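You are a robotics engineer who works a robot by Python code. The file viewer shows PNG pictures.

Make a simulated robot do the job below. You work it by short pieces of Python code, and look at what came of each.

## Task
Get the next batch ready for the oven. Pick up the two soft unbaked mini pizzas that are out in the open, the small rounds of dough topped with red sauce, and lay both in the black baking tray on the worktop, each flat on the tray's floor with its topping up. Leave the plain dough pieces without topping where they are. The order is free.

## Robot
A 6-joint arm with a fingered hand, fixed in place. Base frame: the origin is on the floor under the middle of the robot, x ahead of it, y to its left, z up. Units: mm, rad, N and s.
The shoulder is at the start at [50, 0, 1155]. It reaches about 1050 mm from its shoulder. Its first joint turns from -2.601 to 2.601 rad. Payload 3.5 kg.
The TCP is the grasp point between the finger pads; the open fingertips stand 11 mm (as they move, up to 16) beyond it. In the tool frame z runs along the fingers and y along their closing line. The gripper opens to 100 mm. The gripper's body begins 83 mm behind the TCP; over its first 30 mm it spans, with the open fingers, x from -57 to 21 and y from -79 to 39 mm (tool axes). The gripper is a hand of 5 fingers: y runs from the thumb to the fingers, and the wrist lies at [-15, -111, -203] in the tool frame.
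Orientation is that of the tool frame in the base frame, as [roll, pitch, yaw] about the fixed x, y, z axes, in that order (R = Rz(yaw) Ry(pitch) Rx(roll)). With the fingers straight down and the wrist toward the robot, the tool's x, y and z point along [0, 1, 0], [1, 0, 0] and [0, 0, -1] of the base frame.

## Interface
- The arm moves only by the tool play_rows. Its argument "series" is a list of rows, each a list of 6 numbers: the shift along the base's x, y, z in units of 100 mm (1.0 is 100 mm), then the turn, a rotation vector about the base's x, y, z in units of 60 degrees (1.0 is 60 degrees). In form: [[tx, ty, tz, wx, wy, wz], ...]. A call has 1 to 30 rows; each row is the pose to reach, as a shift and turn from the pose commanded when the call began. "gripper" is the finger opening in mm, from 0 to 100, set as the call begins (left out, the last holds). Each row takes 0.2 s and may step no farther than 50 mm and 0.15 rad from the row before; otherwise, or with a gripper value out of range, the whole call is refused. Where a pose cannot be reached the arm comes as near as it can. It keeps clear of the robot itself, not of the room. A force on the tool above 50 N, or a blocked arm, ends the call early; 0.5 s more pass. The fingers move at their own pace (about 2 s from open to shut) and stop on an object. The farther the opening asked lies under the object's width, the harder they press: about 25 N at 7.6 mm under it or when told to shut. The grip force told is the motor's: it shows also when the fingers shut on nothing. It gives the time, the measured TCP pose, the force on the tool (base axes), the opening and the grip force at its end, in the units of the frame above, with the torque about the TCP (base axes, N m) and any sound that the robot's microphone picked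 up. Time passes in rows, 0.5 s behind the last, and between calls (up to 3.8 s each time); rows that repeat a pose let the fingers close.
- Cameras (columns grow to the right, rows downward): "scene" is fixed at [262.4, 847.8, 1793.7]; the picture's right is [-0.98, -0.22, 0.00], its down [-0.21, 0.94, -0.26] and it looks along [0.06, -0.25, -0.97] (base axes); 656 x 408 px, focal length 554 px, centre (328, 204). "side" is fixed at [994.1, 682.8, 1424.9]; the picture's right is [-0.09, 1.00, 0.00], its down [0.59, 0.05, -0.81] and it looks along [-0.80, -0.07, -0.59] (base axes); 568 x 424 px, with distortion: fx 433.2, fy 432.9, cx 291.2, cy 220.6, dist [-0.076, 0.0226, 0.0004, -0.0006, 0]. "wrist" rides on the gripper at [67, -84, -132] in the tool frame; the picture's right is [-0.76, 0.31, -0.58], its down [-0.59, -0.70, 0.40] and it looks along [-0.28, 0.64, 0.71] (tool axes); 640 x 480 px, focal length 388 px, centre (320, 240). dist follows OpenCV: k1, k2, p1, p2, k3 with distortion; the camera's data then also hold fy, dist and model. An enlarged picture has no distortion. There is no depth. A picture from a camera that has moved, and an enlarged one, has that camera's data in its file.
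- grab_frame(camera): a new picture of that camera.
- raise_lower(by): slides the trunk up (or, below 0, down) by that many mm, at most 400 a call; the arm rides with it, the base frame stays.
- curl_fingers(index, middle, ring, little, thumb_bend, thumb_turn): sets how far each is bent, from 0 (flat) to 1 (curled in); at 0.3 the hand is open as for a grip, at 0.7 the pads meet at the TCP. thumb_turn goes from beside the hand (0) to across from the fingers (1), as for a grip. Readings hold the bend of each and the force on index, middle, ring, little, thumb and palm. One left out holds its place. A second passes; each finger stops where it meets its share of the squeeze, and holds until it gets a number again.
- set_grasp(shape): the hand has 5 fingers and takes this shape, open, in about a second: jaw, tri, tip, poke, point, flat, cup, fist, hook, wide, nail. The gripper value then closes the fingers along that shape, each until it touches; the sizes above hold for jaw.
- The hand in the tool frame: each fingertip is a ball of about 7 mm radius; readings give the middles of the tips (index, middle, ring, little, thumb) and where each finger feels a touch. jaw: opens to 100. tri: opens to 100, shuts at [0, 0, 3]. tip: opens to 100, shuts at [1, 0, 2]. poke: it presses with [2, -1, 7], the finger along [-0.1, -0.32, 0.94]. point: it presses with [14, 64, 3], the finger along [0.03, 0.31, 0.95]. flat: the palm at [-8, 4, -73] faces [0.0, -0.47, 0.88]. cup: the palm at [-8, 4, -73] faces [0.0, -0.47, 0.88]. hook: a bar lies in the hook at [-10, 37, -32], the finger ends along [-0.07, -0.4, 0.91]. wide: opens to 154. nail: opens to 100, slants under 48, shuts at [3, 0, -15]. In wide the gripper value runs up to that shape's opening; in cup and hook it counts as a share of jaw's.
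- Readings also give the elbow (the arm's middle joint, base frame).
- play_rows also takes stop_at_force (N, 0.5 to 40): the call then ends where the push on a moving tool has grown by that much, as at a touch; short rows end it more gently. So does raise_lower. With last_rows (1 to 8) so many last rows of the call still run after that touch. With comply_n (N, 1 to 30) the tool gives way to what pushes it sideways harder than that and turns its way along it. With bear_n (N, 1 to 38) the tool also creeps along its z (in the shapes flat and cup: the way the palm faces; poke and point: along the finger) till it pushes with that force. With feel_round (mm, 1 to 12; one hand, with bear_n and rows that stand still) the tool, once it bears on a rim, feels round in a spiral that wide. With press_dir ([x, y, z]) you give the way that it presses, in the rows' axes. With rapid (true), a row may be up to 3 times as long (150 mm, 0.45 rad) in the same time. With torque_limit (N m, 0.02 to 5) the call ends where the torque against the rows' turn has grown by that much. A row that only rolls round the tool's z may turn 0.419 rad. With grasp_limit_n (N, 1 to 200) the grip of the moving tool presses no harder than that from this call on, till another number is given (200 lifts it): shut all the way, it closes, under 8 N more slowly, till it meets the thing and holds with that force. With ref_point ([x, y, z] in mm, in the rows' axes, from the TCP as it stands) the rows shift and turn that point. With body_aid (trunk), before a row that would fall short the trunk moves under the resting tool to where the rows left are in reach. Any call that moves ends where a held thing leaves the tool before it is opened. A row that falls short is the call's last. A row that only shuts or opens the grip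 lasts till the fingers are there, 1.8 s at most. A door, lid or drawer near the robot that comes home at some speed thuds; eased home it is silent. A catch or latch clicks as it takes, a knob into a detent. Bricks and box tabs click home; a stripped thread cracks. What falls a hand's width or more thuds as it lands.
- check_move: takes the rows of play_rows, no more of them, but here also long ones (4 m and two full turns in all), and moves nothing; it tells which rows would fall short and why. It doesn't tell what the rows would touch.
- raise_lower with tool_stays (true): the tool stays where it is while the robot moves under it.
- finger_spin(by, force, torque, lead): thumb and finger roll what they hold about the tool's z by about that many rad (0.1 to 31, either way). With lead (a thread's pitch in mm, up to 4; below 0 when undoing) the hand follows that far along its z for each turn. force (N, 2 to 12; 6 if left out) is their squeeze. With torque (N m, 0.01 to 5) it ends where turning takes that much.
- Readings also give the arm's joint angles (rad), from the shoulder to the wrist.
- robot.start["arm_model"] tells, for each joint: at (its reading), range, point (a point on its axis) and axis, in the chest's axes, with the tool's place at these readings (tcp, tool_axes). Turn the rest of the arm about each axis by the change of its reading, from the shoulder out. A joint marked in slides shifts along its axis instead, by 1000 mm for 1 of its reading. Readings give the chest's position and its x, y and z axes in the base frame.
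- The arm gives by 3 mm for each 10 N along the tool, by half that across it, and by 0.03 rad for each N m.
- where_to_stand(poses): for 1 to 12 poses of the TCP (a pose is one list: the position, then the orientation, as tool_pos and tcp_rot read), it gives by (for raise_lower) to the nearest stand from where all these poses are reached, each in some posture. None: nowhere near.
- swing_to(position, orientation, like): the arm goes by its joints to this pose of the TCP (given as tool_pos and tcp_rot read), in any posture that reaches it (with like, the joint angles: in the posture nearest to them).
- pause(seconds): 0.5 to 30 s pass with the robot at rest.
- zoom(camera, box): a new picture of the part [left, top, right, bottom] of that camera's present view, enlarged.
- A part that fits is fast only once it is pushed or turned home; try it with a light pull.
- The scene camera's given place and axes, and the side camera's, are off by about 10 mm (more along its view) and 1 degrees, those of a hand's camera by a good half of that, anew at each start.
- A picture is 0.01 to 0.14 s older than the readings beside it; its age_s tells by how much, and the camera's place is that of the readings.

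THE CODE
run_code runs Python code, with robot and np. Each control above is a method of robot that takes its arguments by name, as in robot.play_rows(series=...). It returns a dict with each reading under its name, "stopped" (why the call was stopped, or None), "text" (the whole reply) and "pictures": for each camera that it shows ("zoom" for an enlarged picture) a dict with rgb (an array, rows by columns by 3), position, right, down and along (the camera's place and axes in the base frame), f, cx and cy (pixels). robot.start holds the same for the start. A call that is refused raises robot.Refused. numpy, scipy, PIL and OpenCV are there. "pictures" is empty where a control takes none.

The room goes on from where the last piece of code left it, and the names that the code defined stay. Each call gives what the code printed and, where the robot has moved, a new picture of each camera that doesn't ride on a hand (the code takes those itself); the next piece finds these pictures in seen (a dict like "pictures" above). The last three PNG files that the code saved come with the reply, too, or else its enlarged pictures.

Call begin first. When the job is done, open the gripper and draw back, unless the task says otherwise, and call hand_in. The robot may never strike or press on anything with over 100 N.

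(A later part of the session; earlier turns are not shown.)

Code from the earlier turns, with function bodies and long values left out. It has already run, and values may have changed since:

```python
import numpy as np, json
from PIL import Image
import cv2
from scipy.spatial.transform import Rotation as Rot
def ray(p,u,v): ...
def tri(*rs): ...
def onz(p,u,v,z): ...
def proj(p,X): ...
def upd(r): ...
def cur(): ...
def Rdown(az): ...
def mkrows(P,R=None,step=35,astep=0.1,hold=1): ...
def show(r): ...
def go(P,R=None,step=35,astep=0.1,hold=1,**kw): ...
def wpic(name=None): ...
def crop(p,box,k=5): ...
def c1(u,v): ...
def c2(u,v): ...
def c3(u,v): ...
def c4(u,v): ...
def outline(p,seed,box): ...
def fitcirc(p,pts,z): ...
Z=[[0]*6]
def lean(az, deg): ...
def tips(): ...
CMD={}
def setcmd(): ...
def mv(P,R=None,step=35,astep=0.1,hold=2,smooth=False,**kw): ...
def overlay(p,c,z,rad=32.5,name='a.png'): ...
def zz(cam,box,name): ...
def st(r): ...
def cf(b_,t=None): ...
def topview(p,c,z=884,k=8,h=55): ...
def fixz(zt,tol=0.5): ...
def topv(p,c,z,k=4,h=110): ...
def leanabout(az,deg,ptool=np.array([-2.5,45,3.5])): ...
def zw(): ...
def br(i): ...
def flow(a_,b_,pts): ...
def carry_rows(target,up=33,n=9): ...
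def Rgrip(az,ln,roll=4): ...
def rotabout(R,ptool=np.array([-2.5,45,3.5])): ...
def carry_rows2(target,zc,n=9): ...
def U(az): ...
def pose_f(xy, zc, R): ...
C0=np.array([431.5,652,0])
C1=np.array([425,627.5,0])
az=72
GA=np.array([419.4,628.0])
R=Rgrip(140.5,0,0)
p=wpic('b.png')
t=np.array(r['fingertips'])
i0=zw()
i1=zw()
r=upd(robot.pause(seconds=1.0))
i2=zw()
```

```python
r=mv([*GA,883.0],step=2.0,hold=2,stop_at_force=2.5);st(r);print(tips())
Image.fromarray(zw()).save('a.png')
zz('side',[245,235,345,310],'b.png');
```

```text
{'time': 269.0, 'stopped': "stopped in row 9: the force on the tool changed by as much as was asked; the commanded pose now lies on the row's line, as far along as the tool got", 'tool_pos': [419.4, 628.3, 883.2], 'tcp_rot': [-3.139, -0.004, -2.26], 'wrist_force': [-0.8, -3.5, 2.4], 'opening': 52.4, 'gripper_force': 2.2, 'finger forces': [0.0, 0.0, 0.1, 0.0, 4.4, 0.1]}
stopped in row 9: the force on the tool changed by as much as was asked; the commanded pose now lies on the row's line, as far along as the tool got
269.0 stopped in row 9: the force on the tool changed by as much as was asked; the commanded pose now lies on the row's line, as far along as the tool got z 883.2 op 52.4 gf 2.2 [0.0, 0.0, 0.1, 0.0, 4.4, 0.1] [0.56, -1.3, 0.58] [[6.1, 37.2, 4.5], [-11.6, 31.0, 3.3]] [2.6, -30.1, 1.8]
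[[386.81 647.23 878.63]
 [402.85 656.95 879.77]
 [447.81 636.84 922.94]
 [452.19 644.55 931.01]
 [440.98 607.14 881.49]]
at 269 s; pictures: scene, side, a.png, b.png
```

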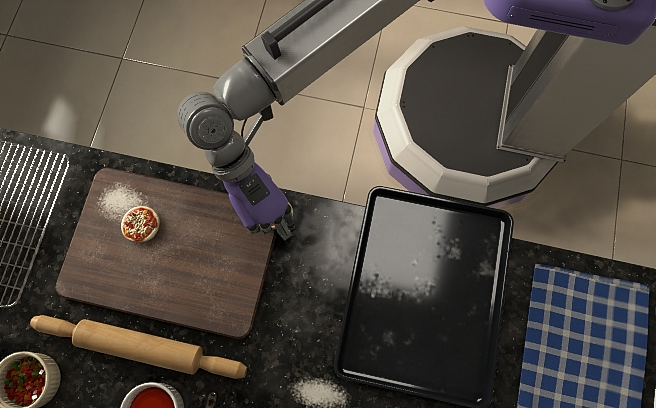

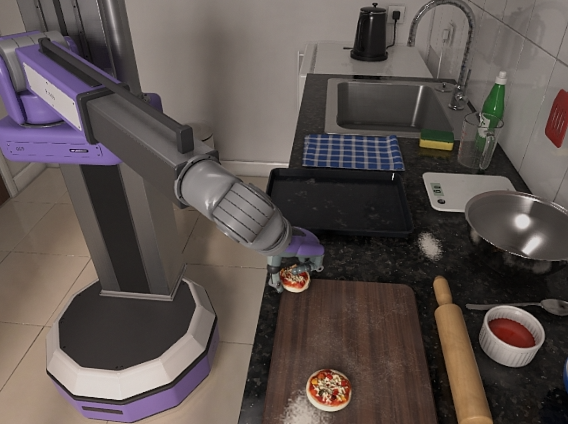

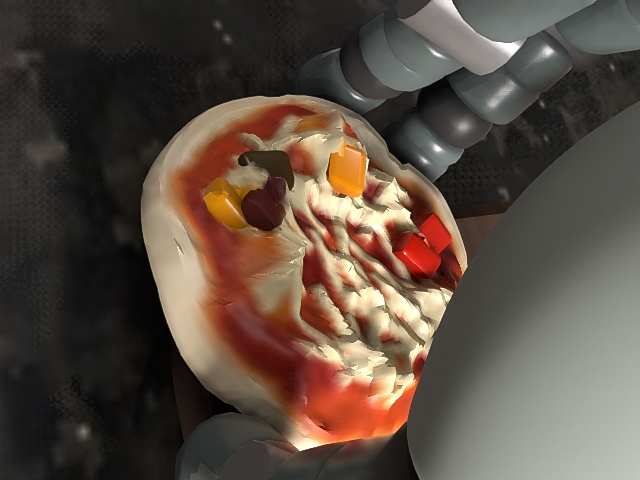

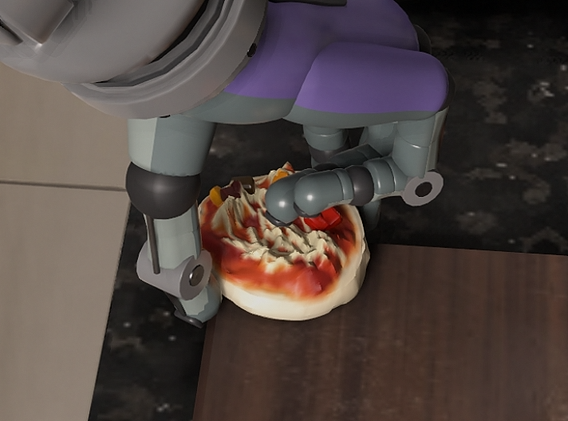

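```python
mv(CMD['p']+[-0.5,-1.5,0.3],step=2,hold=1)
r=upd(robot.curl_fingers(index=0.54));st(r)
if r['fingertips'][0][1]>32: r=upd(robot.curl_fingers(index=0.56));st(r)
print(tips())
i0=zw()
if r['fingertips'][0][1]<=32:
    r=mv(CMD['p']+[0,0,15],step=3,hold=2);st(r)
i1=zw()
r=upd(robot.pause(seconds=1.0));st(r)
i2=zw()
Image.fromarray(np.hstack([i0,i1,i2])).save('a.png')
zz('side',[245,225,345,300],'b.png');
pts_=[[230,205],[348,170],[420,250],[350,330],[265,200]]
print(flow(i0,i1,pts_),flow(i1,i2,pts_))
```

```text
{'time': 270.3, 'stopped': None, 'tool_pos': [420.7, 627.5, 882.9], 'tcp_rot': [-3.139, -0.002, -2.26], 'wrist_force': [0.8, -3.0, 1.3], 'opening': 51.7, 'gripper_force': 1.8, 'finger forces': [0.1, 0.6, 0.0, 0.0, 3.4, 0.0]}
271.7 None z 882.7 op 50.9 gf 0.4 [0.0, 0.0, 0.0, 0.0, 1.2, 0.0] [-0.62, -1.59, 2.27] [[5.6, 33.6, 4.5], [-9.9, 31.8, 2.7]] [-1.7, -30.3, 2.6]
273.1 None z 882.6 op 39.5 gf 0.2 [0.0, 0.2, 0.0, 0.1, 0.6, 0.1] [-0.3, -0.43, 0.23] [[5.9, 27.1, 5.5], [-11.7, 31.7, 3.5]] [1.0, -26.7, 0.1]
[[395.7  640.72 877.1 ]
 [403.31 657.25 879.06]
 [448.81 636.58 922.36]
 [453.17 644.28 930.44]
 [440.41 610.39 882.52]]
{'time': 274.1, 'stopped': 'stopped in row 3: the held thing left the tool; the commanded pose is now the measured one', 'tool_pos': [421.5, 626.8, 886.1], 'tcp_rot': [-3.141, -0.002, -2.258], 'wrist_force': [0.2, 0.3, 0.0], 'opening': 44.9, 'gripper_force': 0.0, 'finger forces': [0.0, 0.1, 0.0, 0.1, 0.0, 0.0]}
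stopped in row 3: the held thing left the tool; the commanded pose is now the measured one
274.1 stopped in row 3: the held thing left the tool; the commanded pose is now the measured one z 886.1 op 44.9 gf 0.0 [0.0, 0.1, 0.0, 0.1, 0.0, 0.0] None [[5.9, 27.1, 5.5], [-11.7, 31.7, 3.5]] [-2.6, -33.1, 2.6]
275.1 None z 886.0 op 44.8 gf 0.0 [0.0, 0.1, 0.0, 0.1, 0.0, 0.0] [0.12, -0.05, 0.4] [[5.9, 27.1, 5.5], [-11.7, 31.7, 3.5]] [-2.6, -33.1, 2.6]
[[-38.89  34.62]
 [-18.96  37.01]
 [-21.44  22.81]
 [-37.79  35.77]
 [-37.06  37.82]] [[-0.4  -0.92]
 [-0.09 -1.38]
 [ 0.02 -1.22]
 [ 0.17 -1.08]
 [-0.3  -0.74]]
at 275 s; pictures: scene, side, a.png, b.png
```

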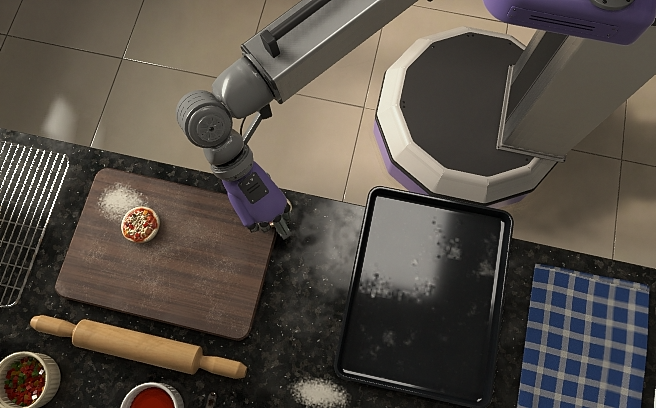

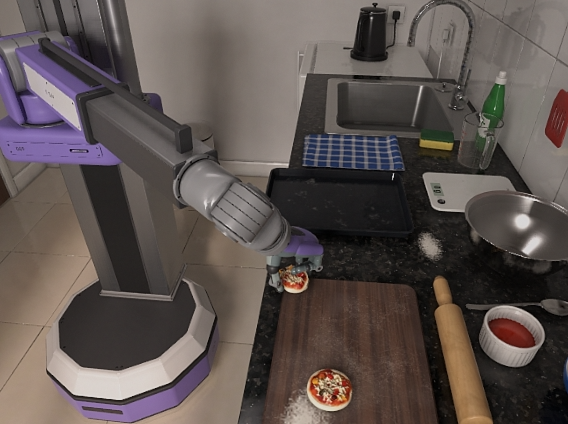

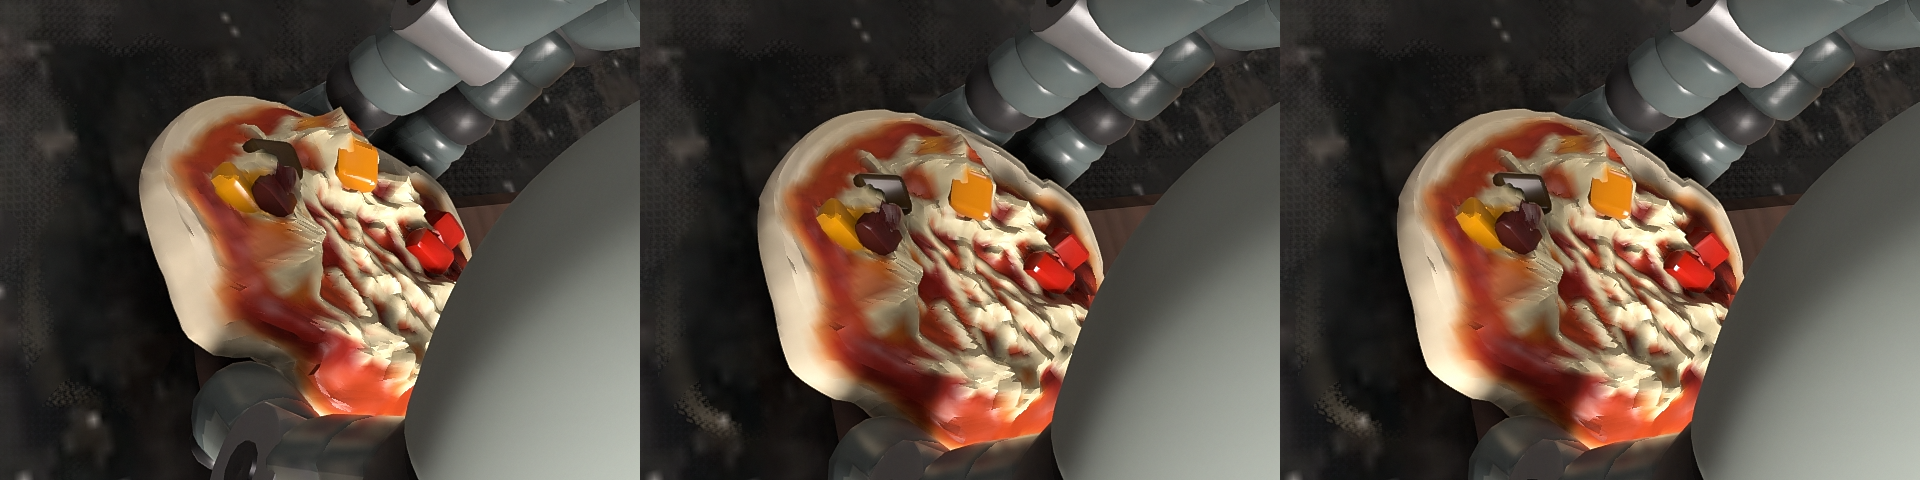

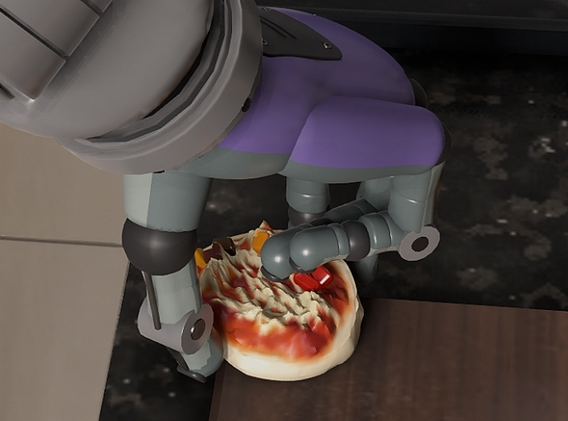

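```python
setcmd()
i0=zw()
r=mv(CMD['p']+[0,0,13],step=3,hold=2);st(r)
i1=zw()
r=upd(robot.pause(seconds=1.0));st(r)
i2=zw()
Image.fromarray(np.hstack([i0,i1,i2])).save('a.png')
zz('side',[245,225,345,300],'b.png');
pts_=[[200,225],[330,195],[410,270],[330,340],[240,230]]
print(flow(i0,i1,pts_),flow(i1,i2,pts_))
```

```text
{'time': 276.6, 'stopped': None, 'tool_pos': [422.5, 626.8, 898.3], 'tcp_rot': [-3.141, -0.002, -2.258], 'wrist_force': [0.0, 0.5, -0.4], 'opening': 44.7, 'gripper_force': 0.2, 'finger forces': [0.0, 0.1, 0.0, 0.1, 0.1, 0.0]}
276.6 None z 898.3 op 44.7 gf 0.2 [0.0, 0.1, 0.0, 0.1, 0.1, 0.0] [0.1, -0.03, -0.72] [[5.9, 27.1, 5.5], [-11.7, 31.7, 3.5]] [-3.2, -32.2, 3.1]
277.6 None z 898.1 op 44.7 gf 0.1 [0.0, 0.0, 0.0, 0.0, 0.0, 0.0] [0.06, -0.09, -0.22] [[5.9, 27.1, 5.5], [-11.7, 31.7, 3.5]] [-3.2, -32.2, 3.1]
[[ 14.38   6.41]
 [ -6.46  16.02]
 [-22.87  20.74]
 [ -5.58   7.68]
 [ 14.52   7.52]] [[-7.13  2.11]
 [-5.35  2.68]
 [ 0.13  2.95]
 [-2.58 -0.04]
 [-6.68  1.66]]
at 278 s; pictures: scene, side, a.png, b.png
```

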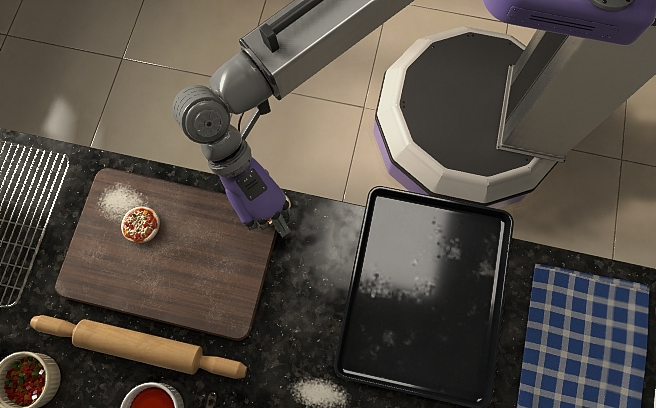

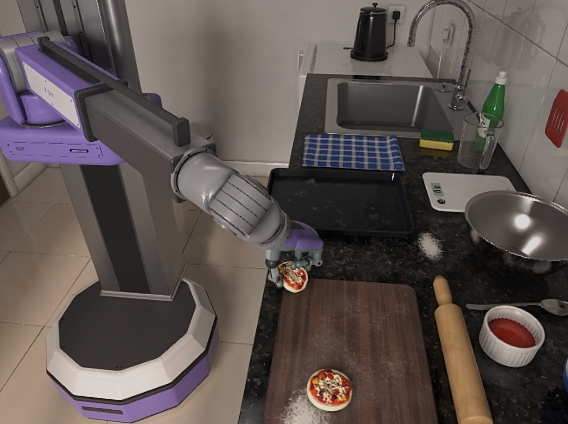

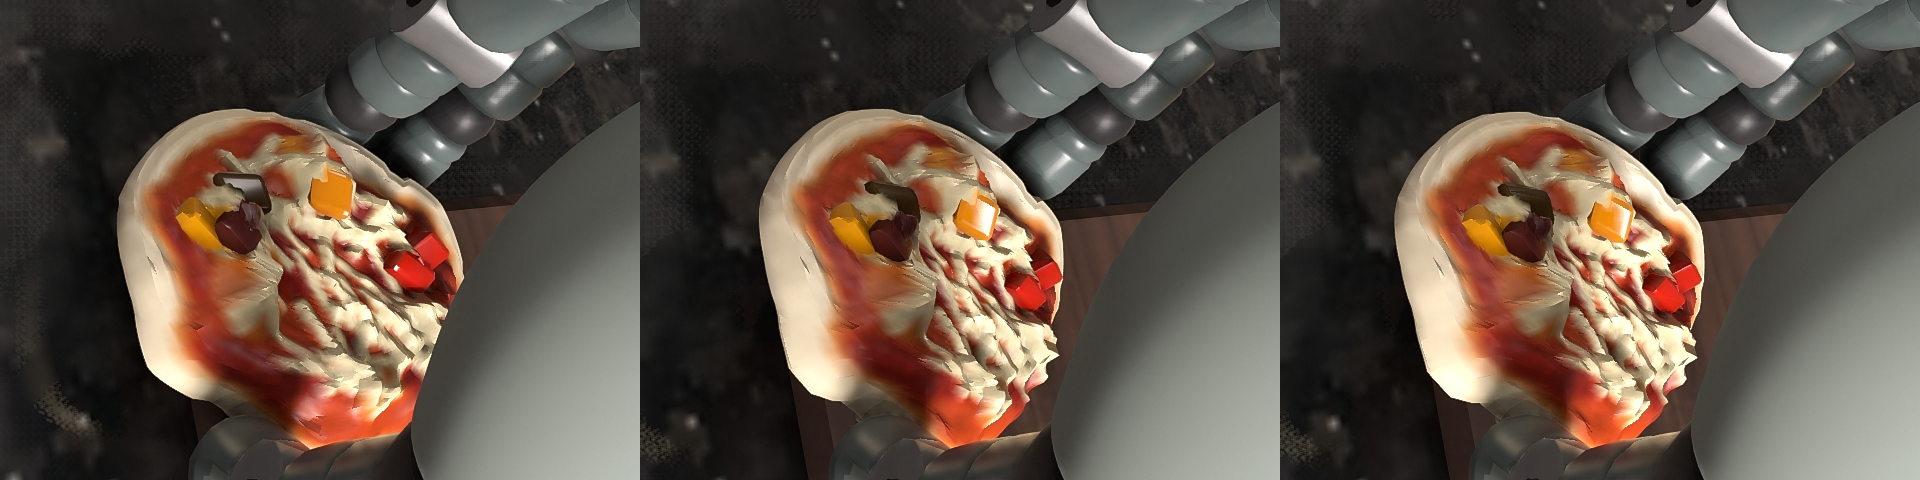

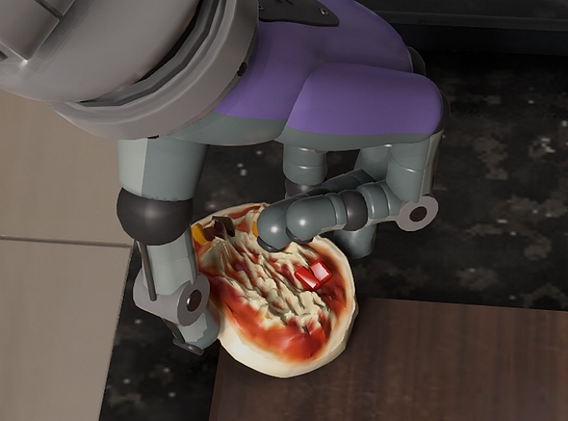

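```python
r=mv(CMD['p']+[0,0,-13],step=2.5,hold=2,stop_at_force=2.5);st(r)
r=cf(0.37)
mv(CMD['p']+[0,0,55],step=12,hold=2)
r=upd(robot.set_grasp(shape='tri'))
r=upd(robot.play_rows(series=Z*2,gripper=82));st(r)
p=wpic('b.png');WC=p
mv([425,627,945],Rgrip(60,0,0),step=15,astep=0.13,hold=3)
p2=wpic()
Image.fromarray(np.vstack([np.hstack([topv(q,[430,630],882,k=6,h=60),topv(q,[430,630],876,k=6,h=60)]) for q in(p,p2)])).save('a.png')
```

```text
{'time': 279.4, 'stopped': None, 'tool_pos': [421.5, 626.9, 886.7], 'tcp_rot': [-3.141, -0.002, -2.258], 'wrist_force': [0.7, -0.6, -0.6], 'opening': 44.7, 'gripper_force': 0.0, 'finger forces': [0.0, 0.0, 0.0, 0.0, 0.0, 0.0]}
279.4 None z 886.7 op 44.7 gf 0.0 [0.0, 0.0, 0.0, 0.0, 0.0, 0.0] [-0.22, -0.22, 0.68] [[5.9, 27.1, 5.5], [-11.7, 31.7, 3.5]] [-3.2, -32.2, 3.1]
0.37 280.4 80.5 [0.38, 0.37, 0.93, 0.95, 0.37, 1.0] [[6.3, 46.8, 3.3], [-11.0, 48.0, 4.3]] [-6.7, -48.0, 2.1] 0.1 [0.0, 0.0, 0.1, 0.0, 0.0, 0.0]
{'time': 281.9, 'stopped': None, 'tool_pos': [422.9, 625.5, 940.3], 'tcp_rot': [-3.141, -0.002, -2.258], 'wrist_force': [1.2, 0.0, -0.4], 'opening': 82.0, 'gripper_force': 0.0, 'finger forces': [0.0, 0.0, 0.0, 0.0, 0.1, 0.0]}
283.8 None z 940.2 op 77.6 gf 0.2 [0.0, 0.0, 0.0, 0.1, 0.1, 0.1] [-0.33, -0.08, -0.12] [[9.2, 47.8, 1.6], [-9.5, 48.9, 3.1]] [0.1, -49.4, 3.3]
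{'time': 286.7, 'stopped': None, 'tool_pos': [423.9, 626.4, 943.3], 'tcp_rot': [3.141, 0.001, 2.613], 'wrist_force': [-0.3, -0.4, 0.2], 'opening': 82.0, 'gripper_force': 0.0, 'finger forces': [0.0, 0.0, 0.0, 0.0, 0.1, 0.0]}
at 287 s; pictures: scene, side, b.png, a.png
```

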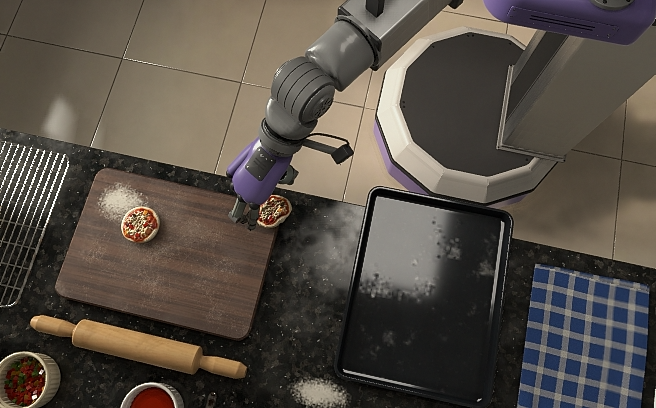

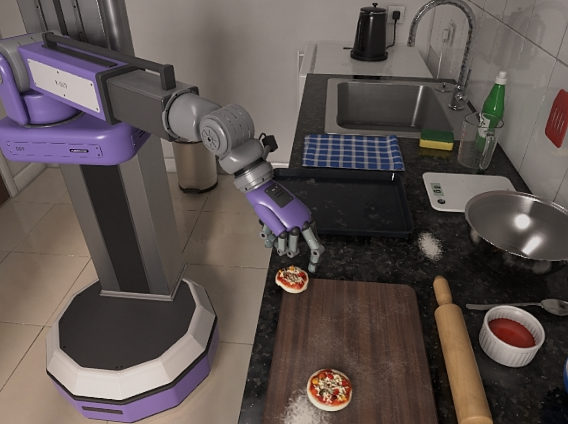

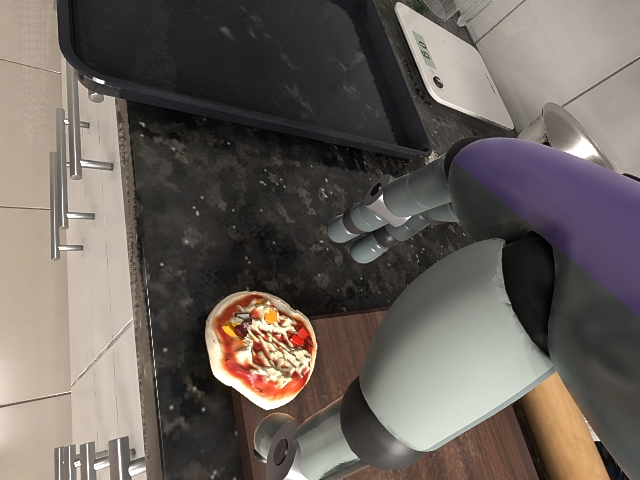

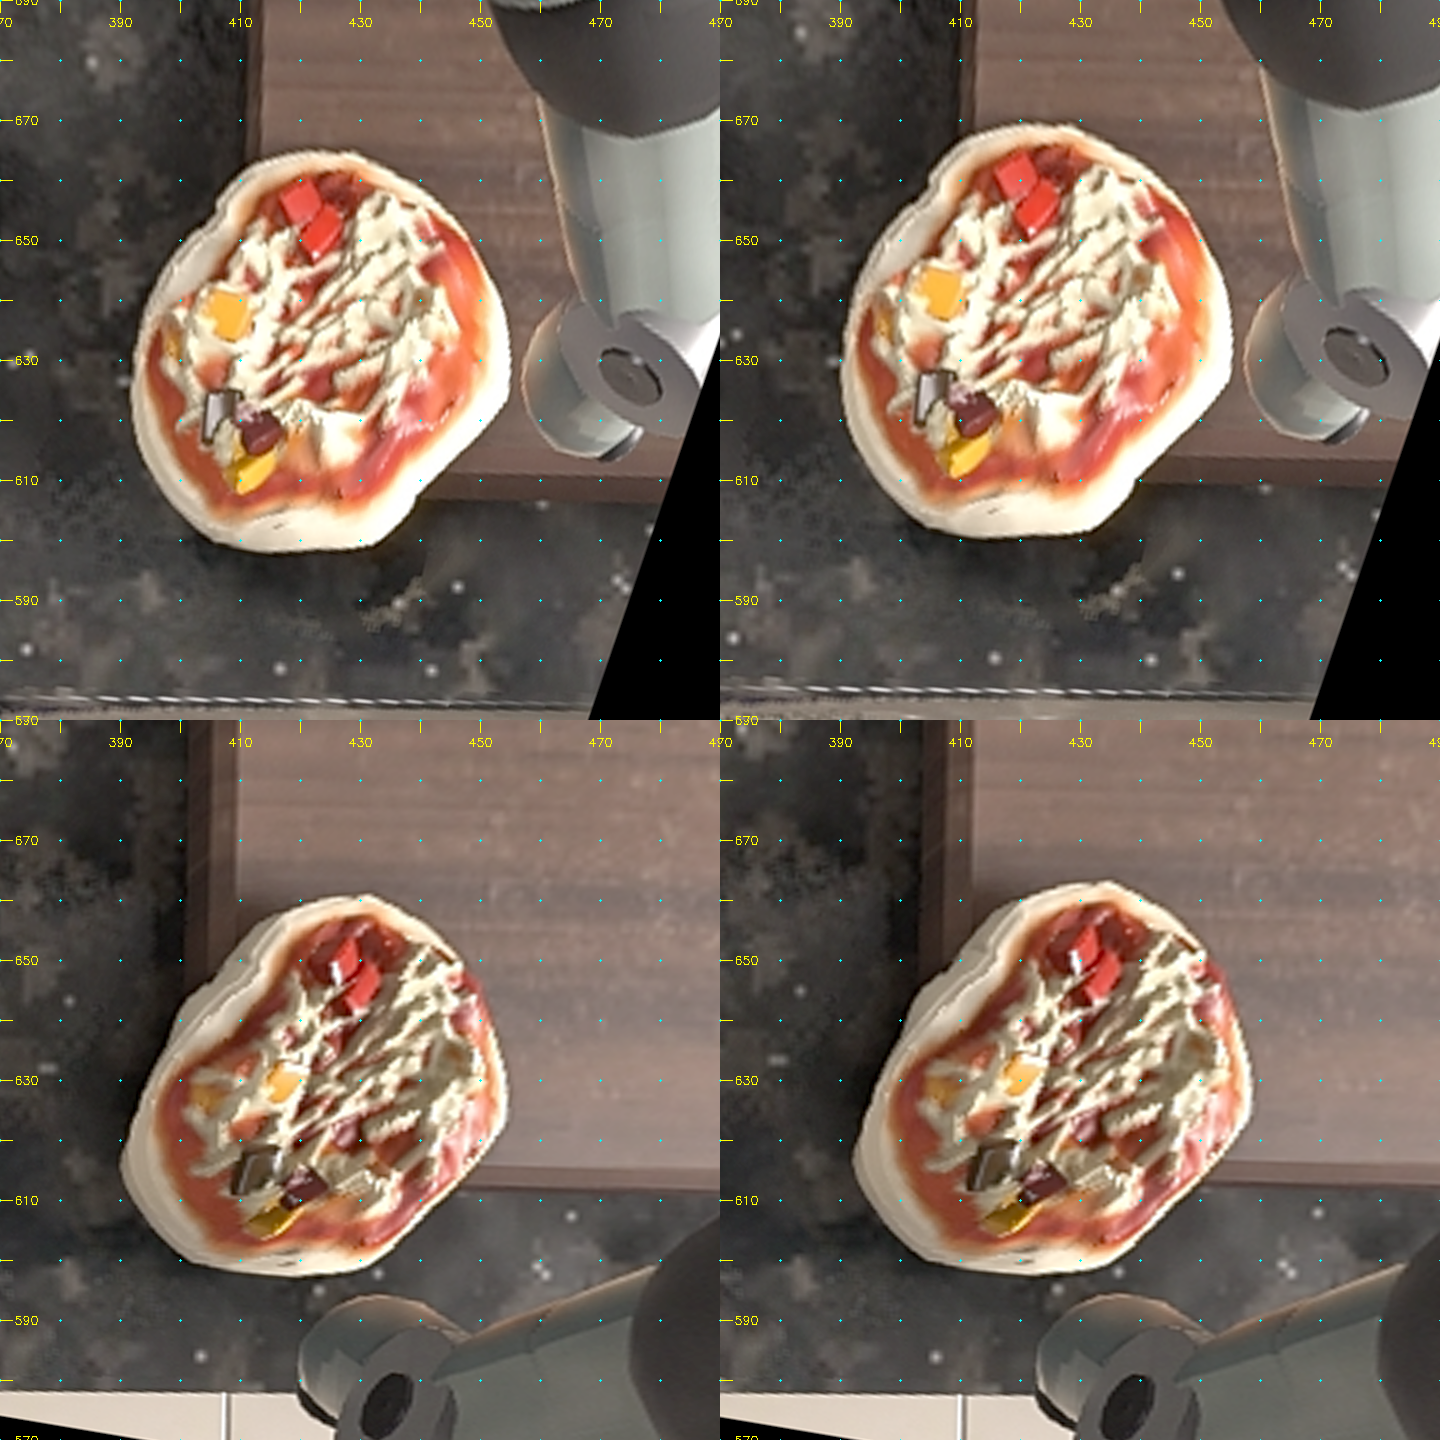

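```python
CA=np.array([423.8,629.5])
R=Rgrip(47,4,0)
r=upd(robot.play_rows(series=Z*1,gripper=90))
mv([*CA,905],R,step=12,hold=2);print(tips())
r=mv([*CA,886.5],step=2.5,hold=2,stop_at_force=2.5);print(tips())
fixz(886.3,0.8)
r=upd(robot.play_rows(series=Z*3,gripper=60));st(r);print(tips())
Image.fromarray(zw()).save('w.png')
# quarter turn about the vertical through the pizza's middle
n=18;rows=[[0,0,0,0,0,float(np.radians(93)*i/n/(np.pi/3))] for i in range(1,n+1)];rows+=[rows[-1]]*2
r=upd(robot.play_rows(series=rows));st(r);print(r['tool_pos'],r['tcp_rot'])
if not r['stopped']: CMD['R']=Rot.from_rotvec([0,0,np.radians(93)])*CMD['R']
else: setcmd()
print(tips())
Image.fromarray(zw()).save('a.png');zz('side',[245,235,345,310],'b.png');
```

```text
{'time': 288.6, 'stopped': None, 'tool_pos': [422.3, 629.6, 904.4], 'tcp_rot': [3.067, -0.002, 2.39], 'wrist_force': [-0.5, 0.6, -0.7], 'opening': 91.8, 'gripper_force': 0.2, 'finger forces': [0.0, 0.1, 0.0, 0.1, 0.0, 0.0]}
[[450.66 672.83 907.02]
 [463.9  662.25 904.28]
 [426.93 598.56 942.8 ]
 [433.91 593.26 950.98]
 [386.71 590.51 897.84]]
{'time': 290.8, 'stopped': None, 'tool_pos': [423.0, 629.8, 884.9], 'tcp_rot': [3.067, 0.001, 2.392], 'wrist_force': [0.7, 0.1, 0.6], 'opening': 91.8, 'gripper_force': 0.0, 'finger forces': [0.0, 0.0, 0.1, 0.0, 0.0, 0.0]}
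[[451.27 673.09 887.5 ]
 [464.53 662.53 884.8 ]
 [427.61 598.85 923.38]
 [434.58 593.58 931.57]
 [387.5  590.63 878.34]]
{'time': 291.5, 'stopped': None, 'tool_pos': [422.8, 630.6, 887.8], 'tcp_rot': [3.067, 0.001, 2.392], 'wrist_force': [-0.5, -0.3, 0.1], 'opening': 91.8, 'gripper_force': 0.0, 'finger forces': [0.0, 0.0, 0.0, 0.1, 0.1, 0.0]}
{'time': 292.2, 'stopped': None, 'tool_pos': [423.0, 630.5, 887.8], 'tcp_rot': [3.067, 0.001, 2.392], 'wrist_force': [-0.3, -0.2, 0.2], 'opening': 91.8, 'gripper_force': 0.1, 'finger forces': [0.1, 0.0, 0.0, 0.1, 0.0, 0.0]}
{'time': 292.9, 'stopped': None, 'tool_pos': [422.7, 629.4, 885.8], 'tcp_rot': [3.067, 0.001, 2.392], 'wrist_force': [-0.3, 0.3, 0.1], 'opening': 91.8, 'gripper_force': 0.0, 'finger forces': [0.1, 0.0, 0.0, 0.0, 0.0, 0.1]}
294.7 None z 885.8 op 60.8 gf 0.0 [0.1, 0.0, 0.0, 0.1, 0.0, 0.1] [-0.19, -0.19, 0.05] [[8.8, 36.4, 4.0], [-9.3, 36.6, 3.9]] [0.1, -38.8, 2.9]
[[441.09 662.08 884.51]
 [454.47 649.89 884.65]
 [425.68 598.91 925.93]
 [432.86 592.25 933.77]
 [396.32 601.2  880.02]]
299.0 None z 884.4 op 63.4 gf 0.1 [0.1, 0.1, 0.0, 0.1, 0.0, 0.0] [-0.32, -0.46, 0.07] [[8.8, 36.4, 4.0], [-9.3, 36.6, 3.9]] [0.2, -37.8, 1.9]
[421.9, 631.8, 884.4] [3.074, 0.003, -2.268]
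[[388.2  648.55 882.84]
 [399.68 662.55 883.01]
 [451.82 636.59 924.72]
 [458.04 644.13 932.57]
 [450.59 607.52 879.95]]
at 299 s; pictures: scene, side, w.png, a.png, b.png
```

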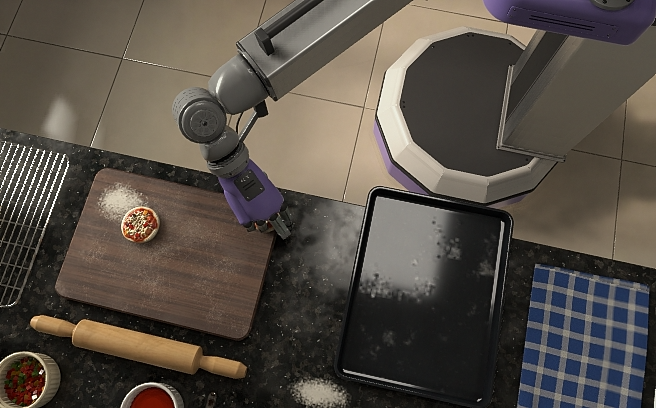

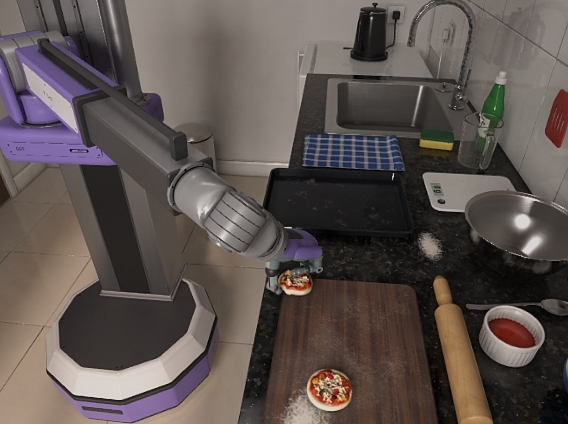

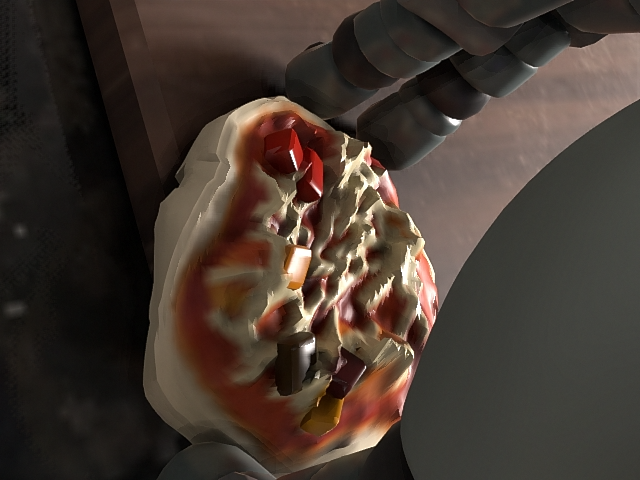

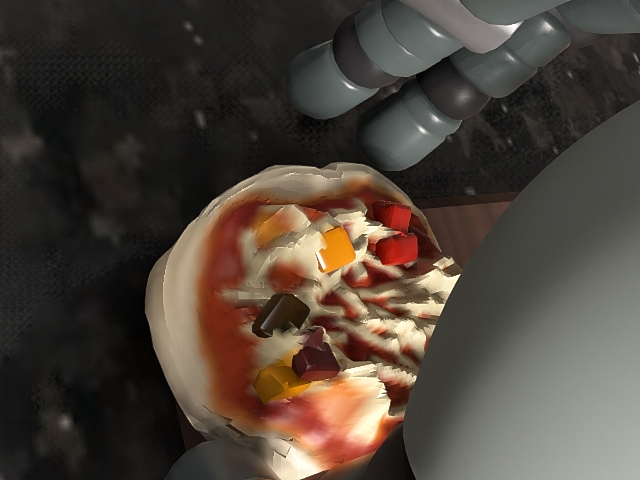

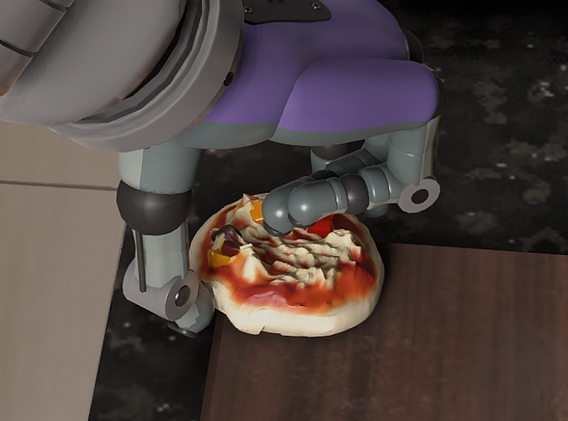

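```python
r=upd(robot.play_rows(series=Z*2,gripper=88))
mv([425,627,945],Rgrip(135,0,0),step=15,hold=3)
p=wpic('b.png');WC=p
mv([425,627,945],Rgrip(60,0,0),step=15,astep=0.13,hold=3)
p2=wpic()
Image.fromarray(np.hstack([topv(q,[430,630],882,k=7,h=60) for q in(p,p2)])).save('a.png')
```

```text
{'time': 301.7, 'stopped': None, 'tool_pos': [424.0, 628.4, 945.1], 'tcp_rot': [-3.14, -0.003, -2.354], 'wrist_force': [0.2, 0.2, -0.4], 'opening': 86.7, 'gripper_force': 0.0, 'finger forces': [0.1, 0.0, 0.0, 0.0, 0.1, 0.0]}
{'time': 304.8, 'stopped': None, 'tool_pos': [424.6, 628.7, 945.1], 'tcp_rot': [3.14, 0.003, 2.615], 'wrist_force': [0.6, -1.1, 0.6], 'opening': 86.7, 'gripper_force': 0.2, 'finger forces': [0.0, 0.0, 0.1, 0.0, 0.0, 0.1]}
at 305 s; pictures: scene, side, b.png, a.png
```

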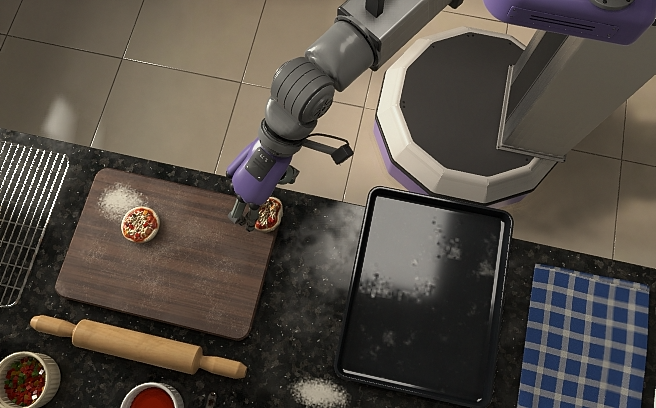

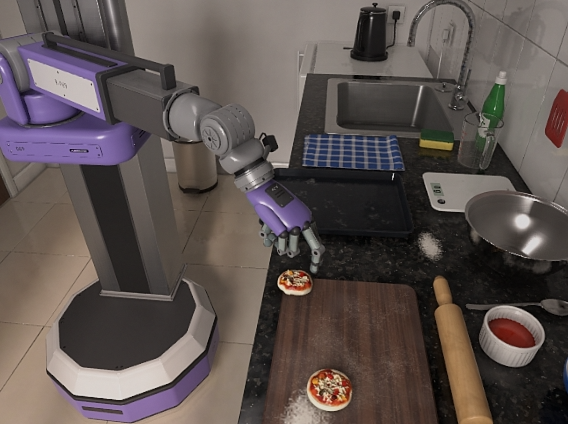

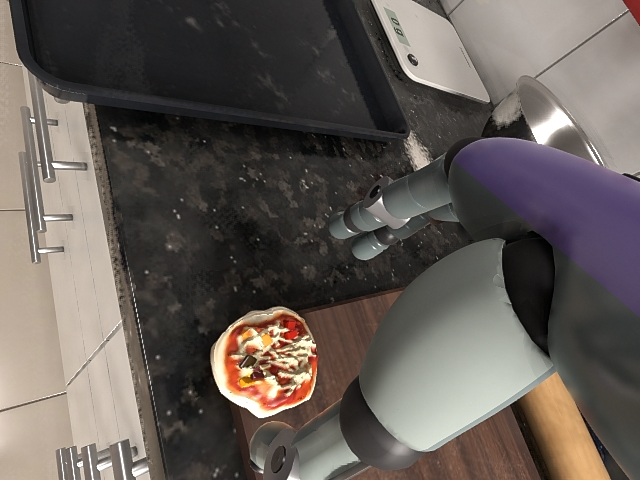

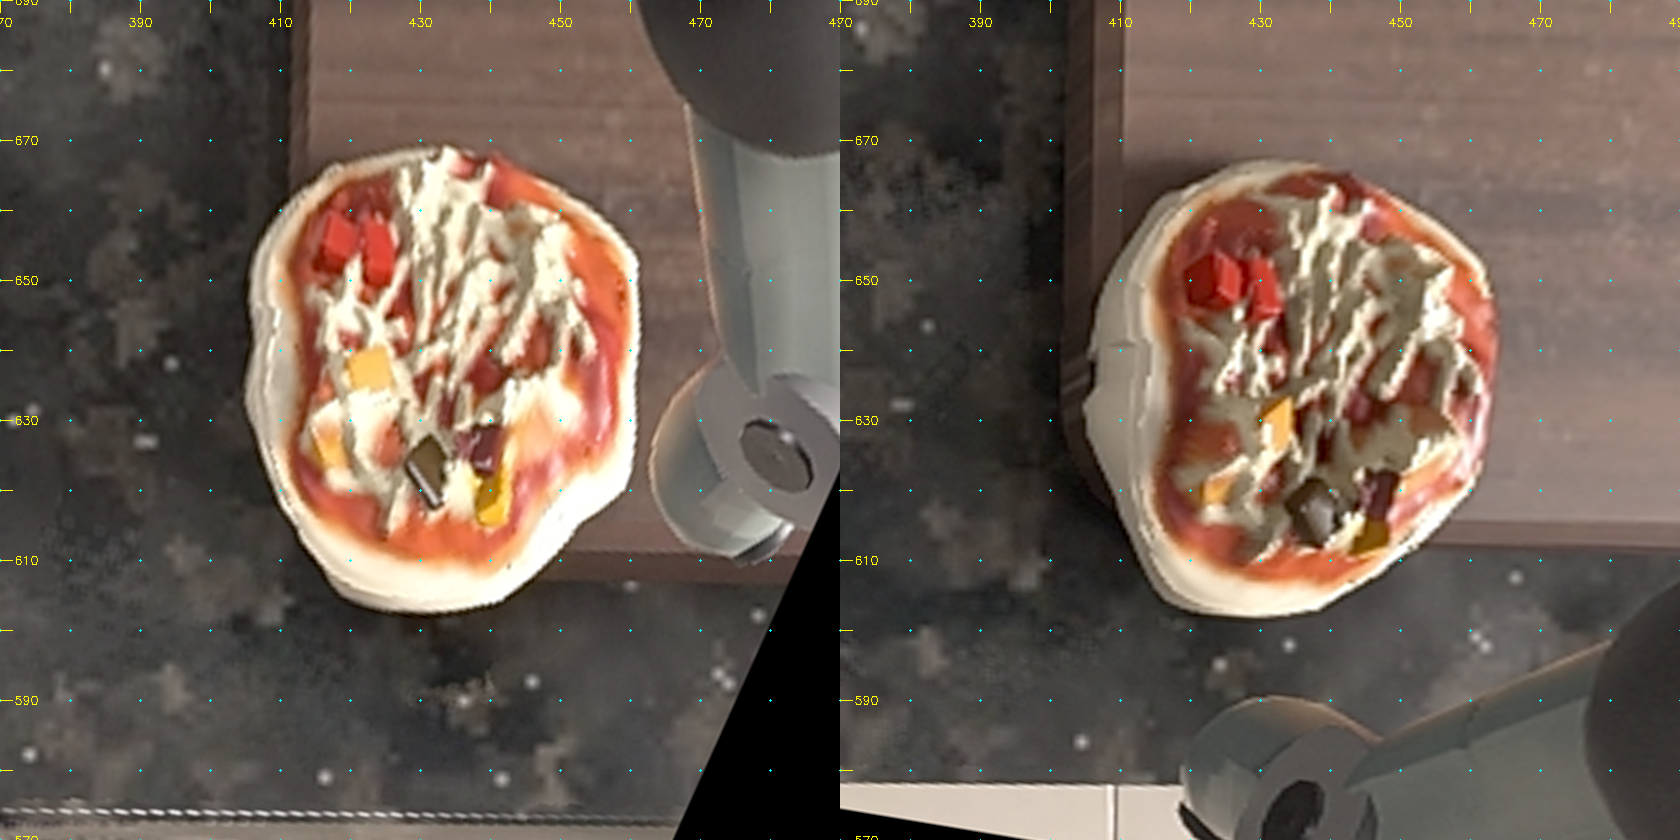

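```python
r=upd(robot.play_rows(series=Z*3,gripper=67));st(r)
r=upd(robot.curl_fingers(thumb_bend=0.0));st(r)
t=np.array(r['fingertips']);FM=(t[0]+t[1])/2;print(FM)
az=93;R=Rgrip(az,6,0)
F0=np.array([433.0,679.5,0])
mv(pose_f(F0,925,R),R,step=15,hold=1)
mv(pose_f(F0,897,R),R,step=10,hold=2);print(tips())
r=mv(pose_f(F0,878,R),step=0.9,hold=0,stop_at_force=2.0);st(r);print(tips())
p=wpic('b.png');Image.fromarray(topv(p,[430,635],882,k=6,h=70)).save('a.png')
```

```text
306.6 None z 945.1 op 67.0 gf 0.0 [0.0, 0.1, 0.0, 0.0, 0.1, 0.1] [-0.21, 0.18, 0.01] [[8.9, 41.2, 4.4], [-8.6, 39.9, 3.9]] [0.2, -42.9, 3.2]
307.5 None z 945.1 op 92.2 gf 0.1 [0.1, 0.0, 0.1, 0.0, 0.1, 0.0] [0.04, -0.11, 0.0] [[8.9, 41.2, 4.4], [-8.8, 41.3, 4.6]] [-3.2, -65.6, -0.8]
[ 0.05 41.25  4.5 ]
{'time': 309.3, 'stopped': None, 'tool_pos': [435.5, 638.0, 926.7], 'tcp_rot': [3.04, 0.001, -3.095], 'wrist_force': [-0.7, 0.1, 0.6], 'opening': 92.9, 'gripper_force': 0.1, 'finger forces': [0.0, 0.0, 0.1, 0.0, 0.0, 0.0]}
{'time': 310.5, 'stopped': None, 'tool_pos': [433.6, 638.5, 896.4], 'tcp_rot': [3.04, 0.001, -3.097], 'wrist_force': [-0.2, 0.0, 0.6], 'opening': 92.9, 'gripper_force': 0.1, 'finger forces': [0.0, 0.0, 0.1, 0.1, 0.0, 0.1]}
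[[422.86 679.5  896.19]
 [440.54 680.4  896.02]
 [457.48 618.32 935.97]
 [467.27 618.57 943.81]
 [439.08 571.92 889.6 ]]
{'time': 314.8, 'stopped': "stopped in row 19: the force on the tool changed by as much as was asked; the commanded pose now lies on the row's line, as far along as the tool got", 'tool_pos': [435.4, 636.7, 882.8], 'tcp_rot': [3.037, 0.001, -3.094], 'wrist_force': [-1.0, 0.1, 0.6], 'opening': 92.9, 'gripper_force': 0.3, 'finger forces': [0.0, 0.6, 0.1, 0.0, 0.1, 0.1]}
stopped in row 19: the force on the tool changed by as much as was asked; the commanded pose now lies on the row's line, as far along as the tool got
314.8 stopped in row 19: the force on the tool changed by as much as was asked; the commanded pose now lies on the row's line, as far along as the tool got z 882.8 op 92.9 gf 0.3 [0.0, 0.6, 0.1, 0.0, 0.1, 0.1] None [[8.9, 41.2, 4.4], [-8.8, 41.3, 4.6]] [-2.5, -67.1, 0.0]
[[424.54 677.66 882.72]
 [442.21 678.63 882.55]
 [459.35 616.48 922.31]
 [469.14 616.73 930.14]
 [441.08 570.16 875.8 ]]
at 315 s; pictures: scene, side, b.png, a.png
```

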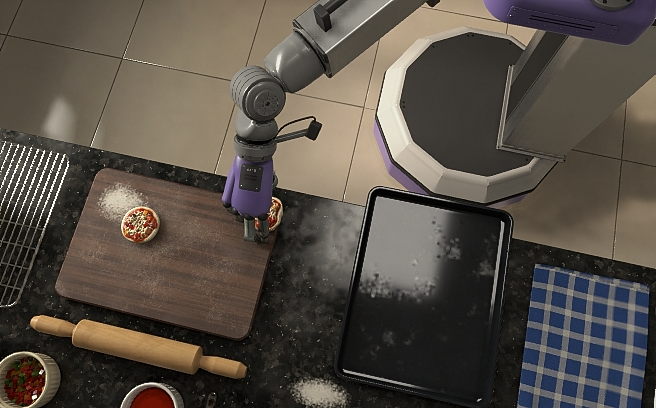

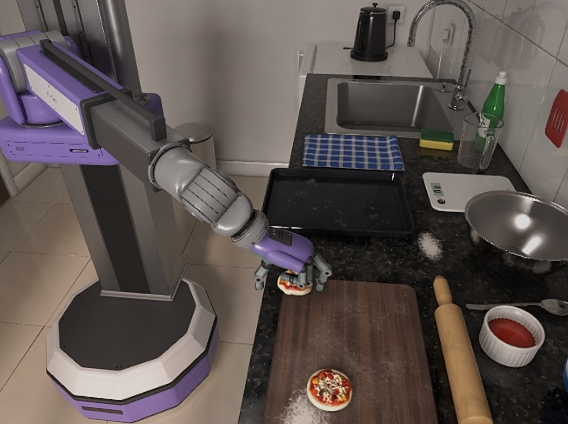

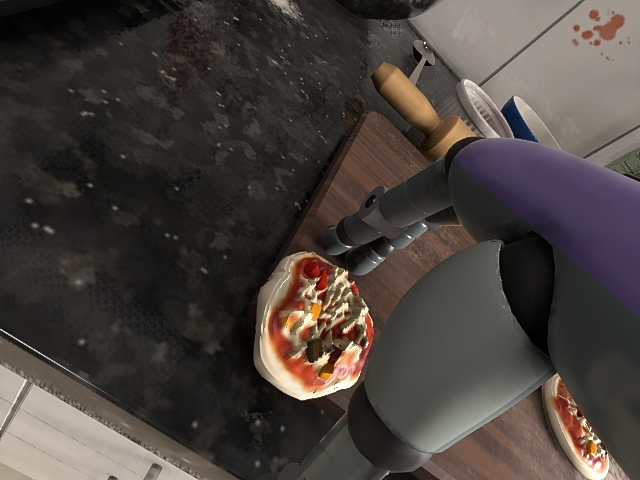

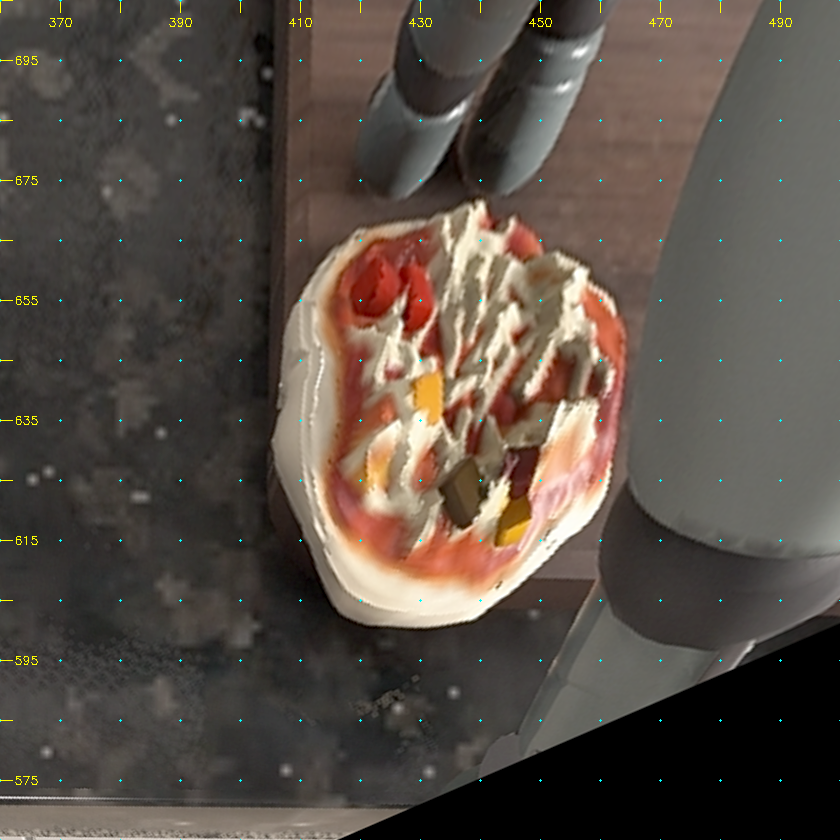

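```python
r=mv(CMD['p']+[0,-15.5,0],step=3,hold=1,stop_at_force=5);st(r);print(tips())
if tips()[:2,2].mean()>883.4:
    r=mv(CMD['p']+[0,0,-2.5],step=0.7,hold=0,stop_at_force=2.0);print(tips())
ty=600.0-cur()[0][1]
tb=float(np.clip(0.61+(ty+21)*0.0075,0.55,0.64));print('thumb to',ty,tb)
r=upd(robot.curl_fingers(thumb_bend=tb));st(r);print(tips())
i0=zw()
r=mv(CMD['p']+[0,0,15],step=2.5,hold=1);st(r);stp=r['stopped']
i1=zw()
r=upd(robot.pause(seconds=0.5));st(r)
i2=zw()
def feats(i):
    g=cv2.cvtColor(i,cv2.COLOR_RGB2GRAY);m=np.zeros(g.shape,np.uint8);cv2.ellipse(m,((310,215),(140,190),-20),255,-1)
    return cv2.goodFeaturesToTrack(g,25,0.02,12,mask=m)[:,0,:]
f1=flow(i0,i1,feats(i0));f2=flow(i1,i2,feats(i1))
m1=np.median(np.linalg.norm(f1,axis=1));m2=np.median(np.linalg.norm(f2,axis=1));print('flow',m1,np.percentile(np.linalg.norm(f1,axis=1),85),m2)
Image.fromarray(np.hstack([br(i0),br(i1),br(i2)])).save('a.png')
if not stp and m1<15 and m2<2.5:
    TA=np.array([151,761,885.])
    r=upd(robot.play_rows(series=carry_rows2(TA,918)));print(r['text'])
    if not r['stopped']:CMD['p']=TA
    else:setcmd()
    Image.fromarray(br(zw())).save('b.png')
    print(tips())
```

```text
{'time': 316.4, 'stopped': None, 'tool_pos': [435.5, 623.0, 883.0], 'tcp_rot': [3.04, 0.0, -3.094], 'wrist_force': [1.4, -0.2, 0.9], 'opening': 93.3, 'gripper_force': 0.1, 'finger forces': [0.0, 0.1, 0.1, 0.0, 0.0, 0.0]}
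316.4 None z 883.0 op 93.3 gf 0.1 [0.0, 0.1, 0.1, 0.0, 0.0, 0.0] None [[8.9, 41.2, 4.4], [-8.8, 41.3, 4.6]] [-2.5, -67.1, 0.0]
[[424.64 663.96 882.8 ]
 [442.31 664.93 882.61]
 [459.48 602.9  922.55]
 [469.28 603.17 930.37]
 [441.17 556.44 876.19]]
thumb to -23.0 0.595
317.7 None z 883.1 op 57.0 gf 0.4 [0.0, 0.1, 0.0, 0.0, 0.1, 0.0] [0.1, 0.47, 0.24] [[8.9, 41.2, 4.4], [-8.8, 41.3, 4.6]] [0.3, -30.5, 5.1]
[[424.64 664.06 882.9 ]
 [442.31 665.03 882.71]
 [459.48 603.   922.65]
 [469.28 603.27 930.47]
 [436.62 593.29 874.93]]
{'time': 319.9, 'stopped': None, 'tool_pos': [436.0, 622.9, 897.7], 'tcp_rot': [3.04, 0.0, -3.094], 'wrist_force': [-1.4, 0.0, -0.6], 'opening': 49.1, 'gripper_force': 0.2, 'finger forces': [0.0, 0.0, 0.1, 0.1, 0.0, 0.0]}
319.9 None z 897.7 op 49.1 gf 0.2 [0.0, 0.0, 0.1, 0.1, 0.0, 0.0] None [[8.9, 41.2, 4.4], [-8.8, 41.3, 4.6]] [2.6, -22.6, 2.8]
320.4 None z 897.7 op 48.8 gf 0.0 [0.0, 0.0, 0.1, 0.0, 0.1, 0.0] [-0.34, -0.09, 0.07] [[8.9, 41.2, 4.4], [-8.8, 41.3, 4.6]] [2.6, -22.6, 2.8]
flow 21.656855 28.115988 1.0059091
at 320 s; pictures: scene, side, a.png
```

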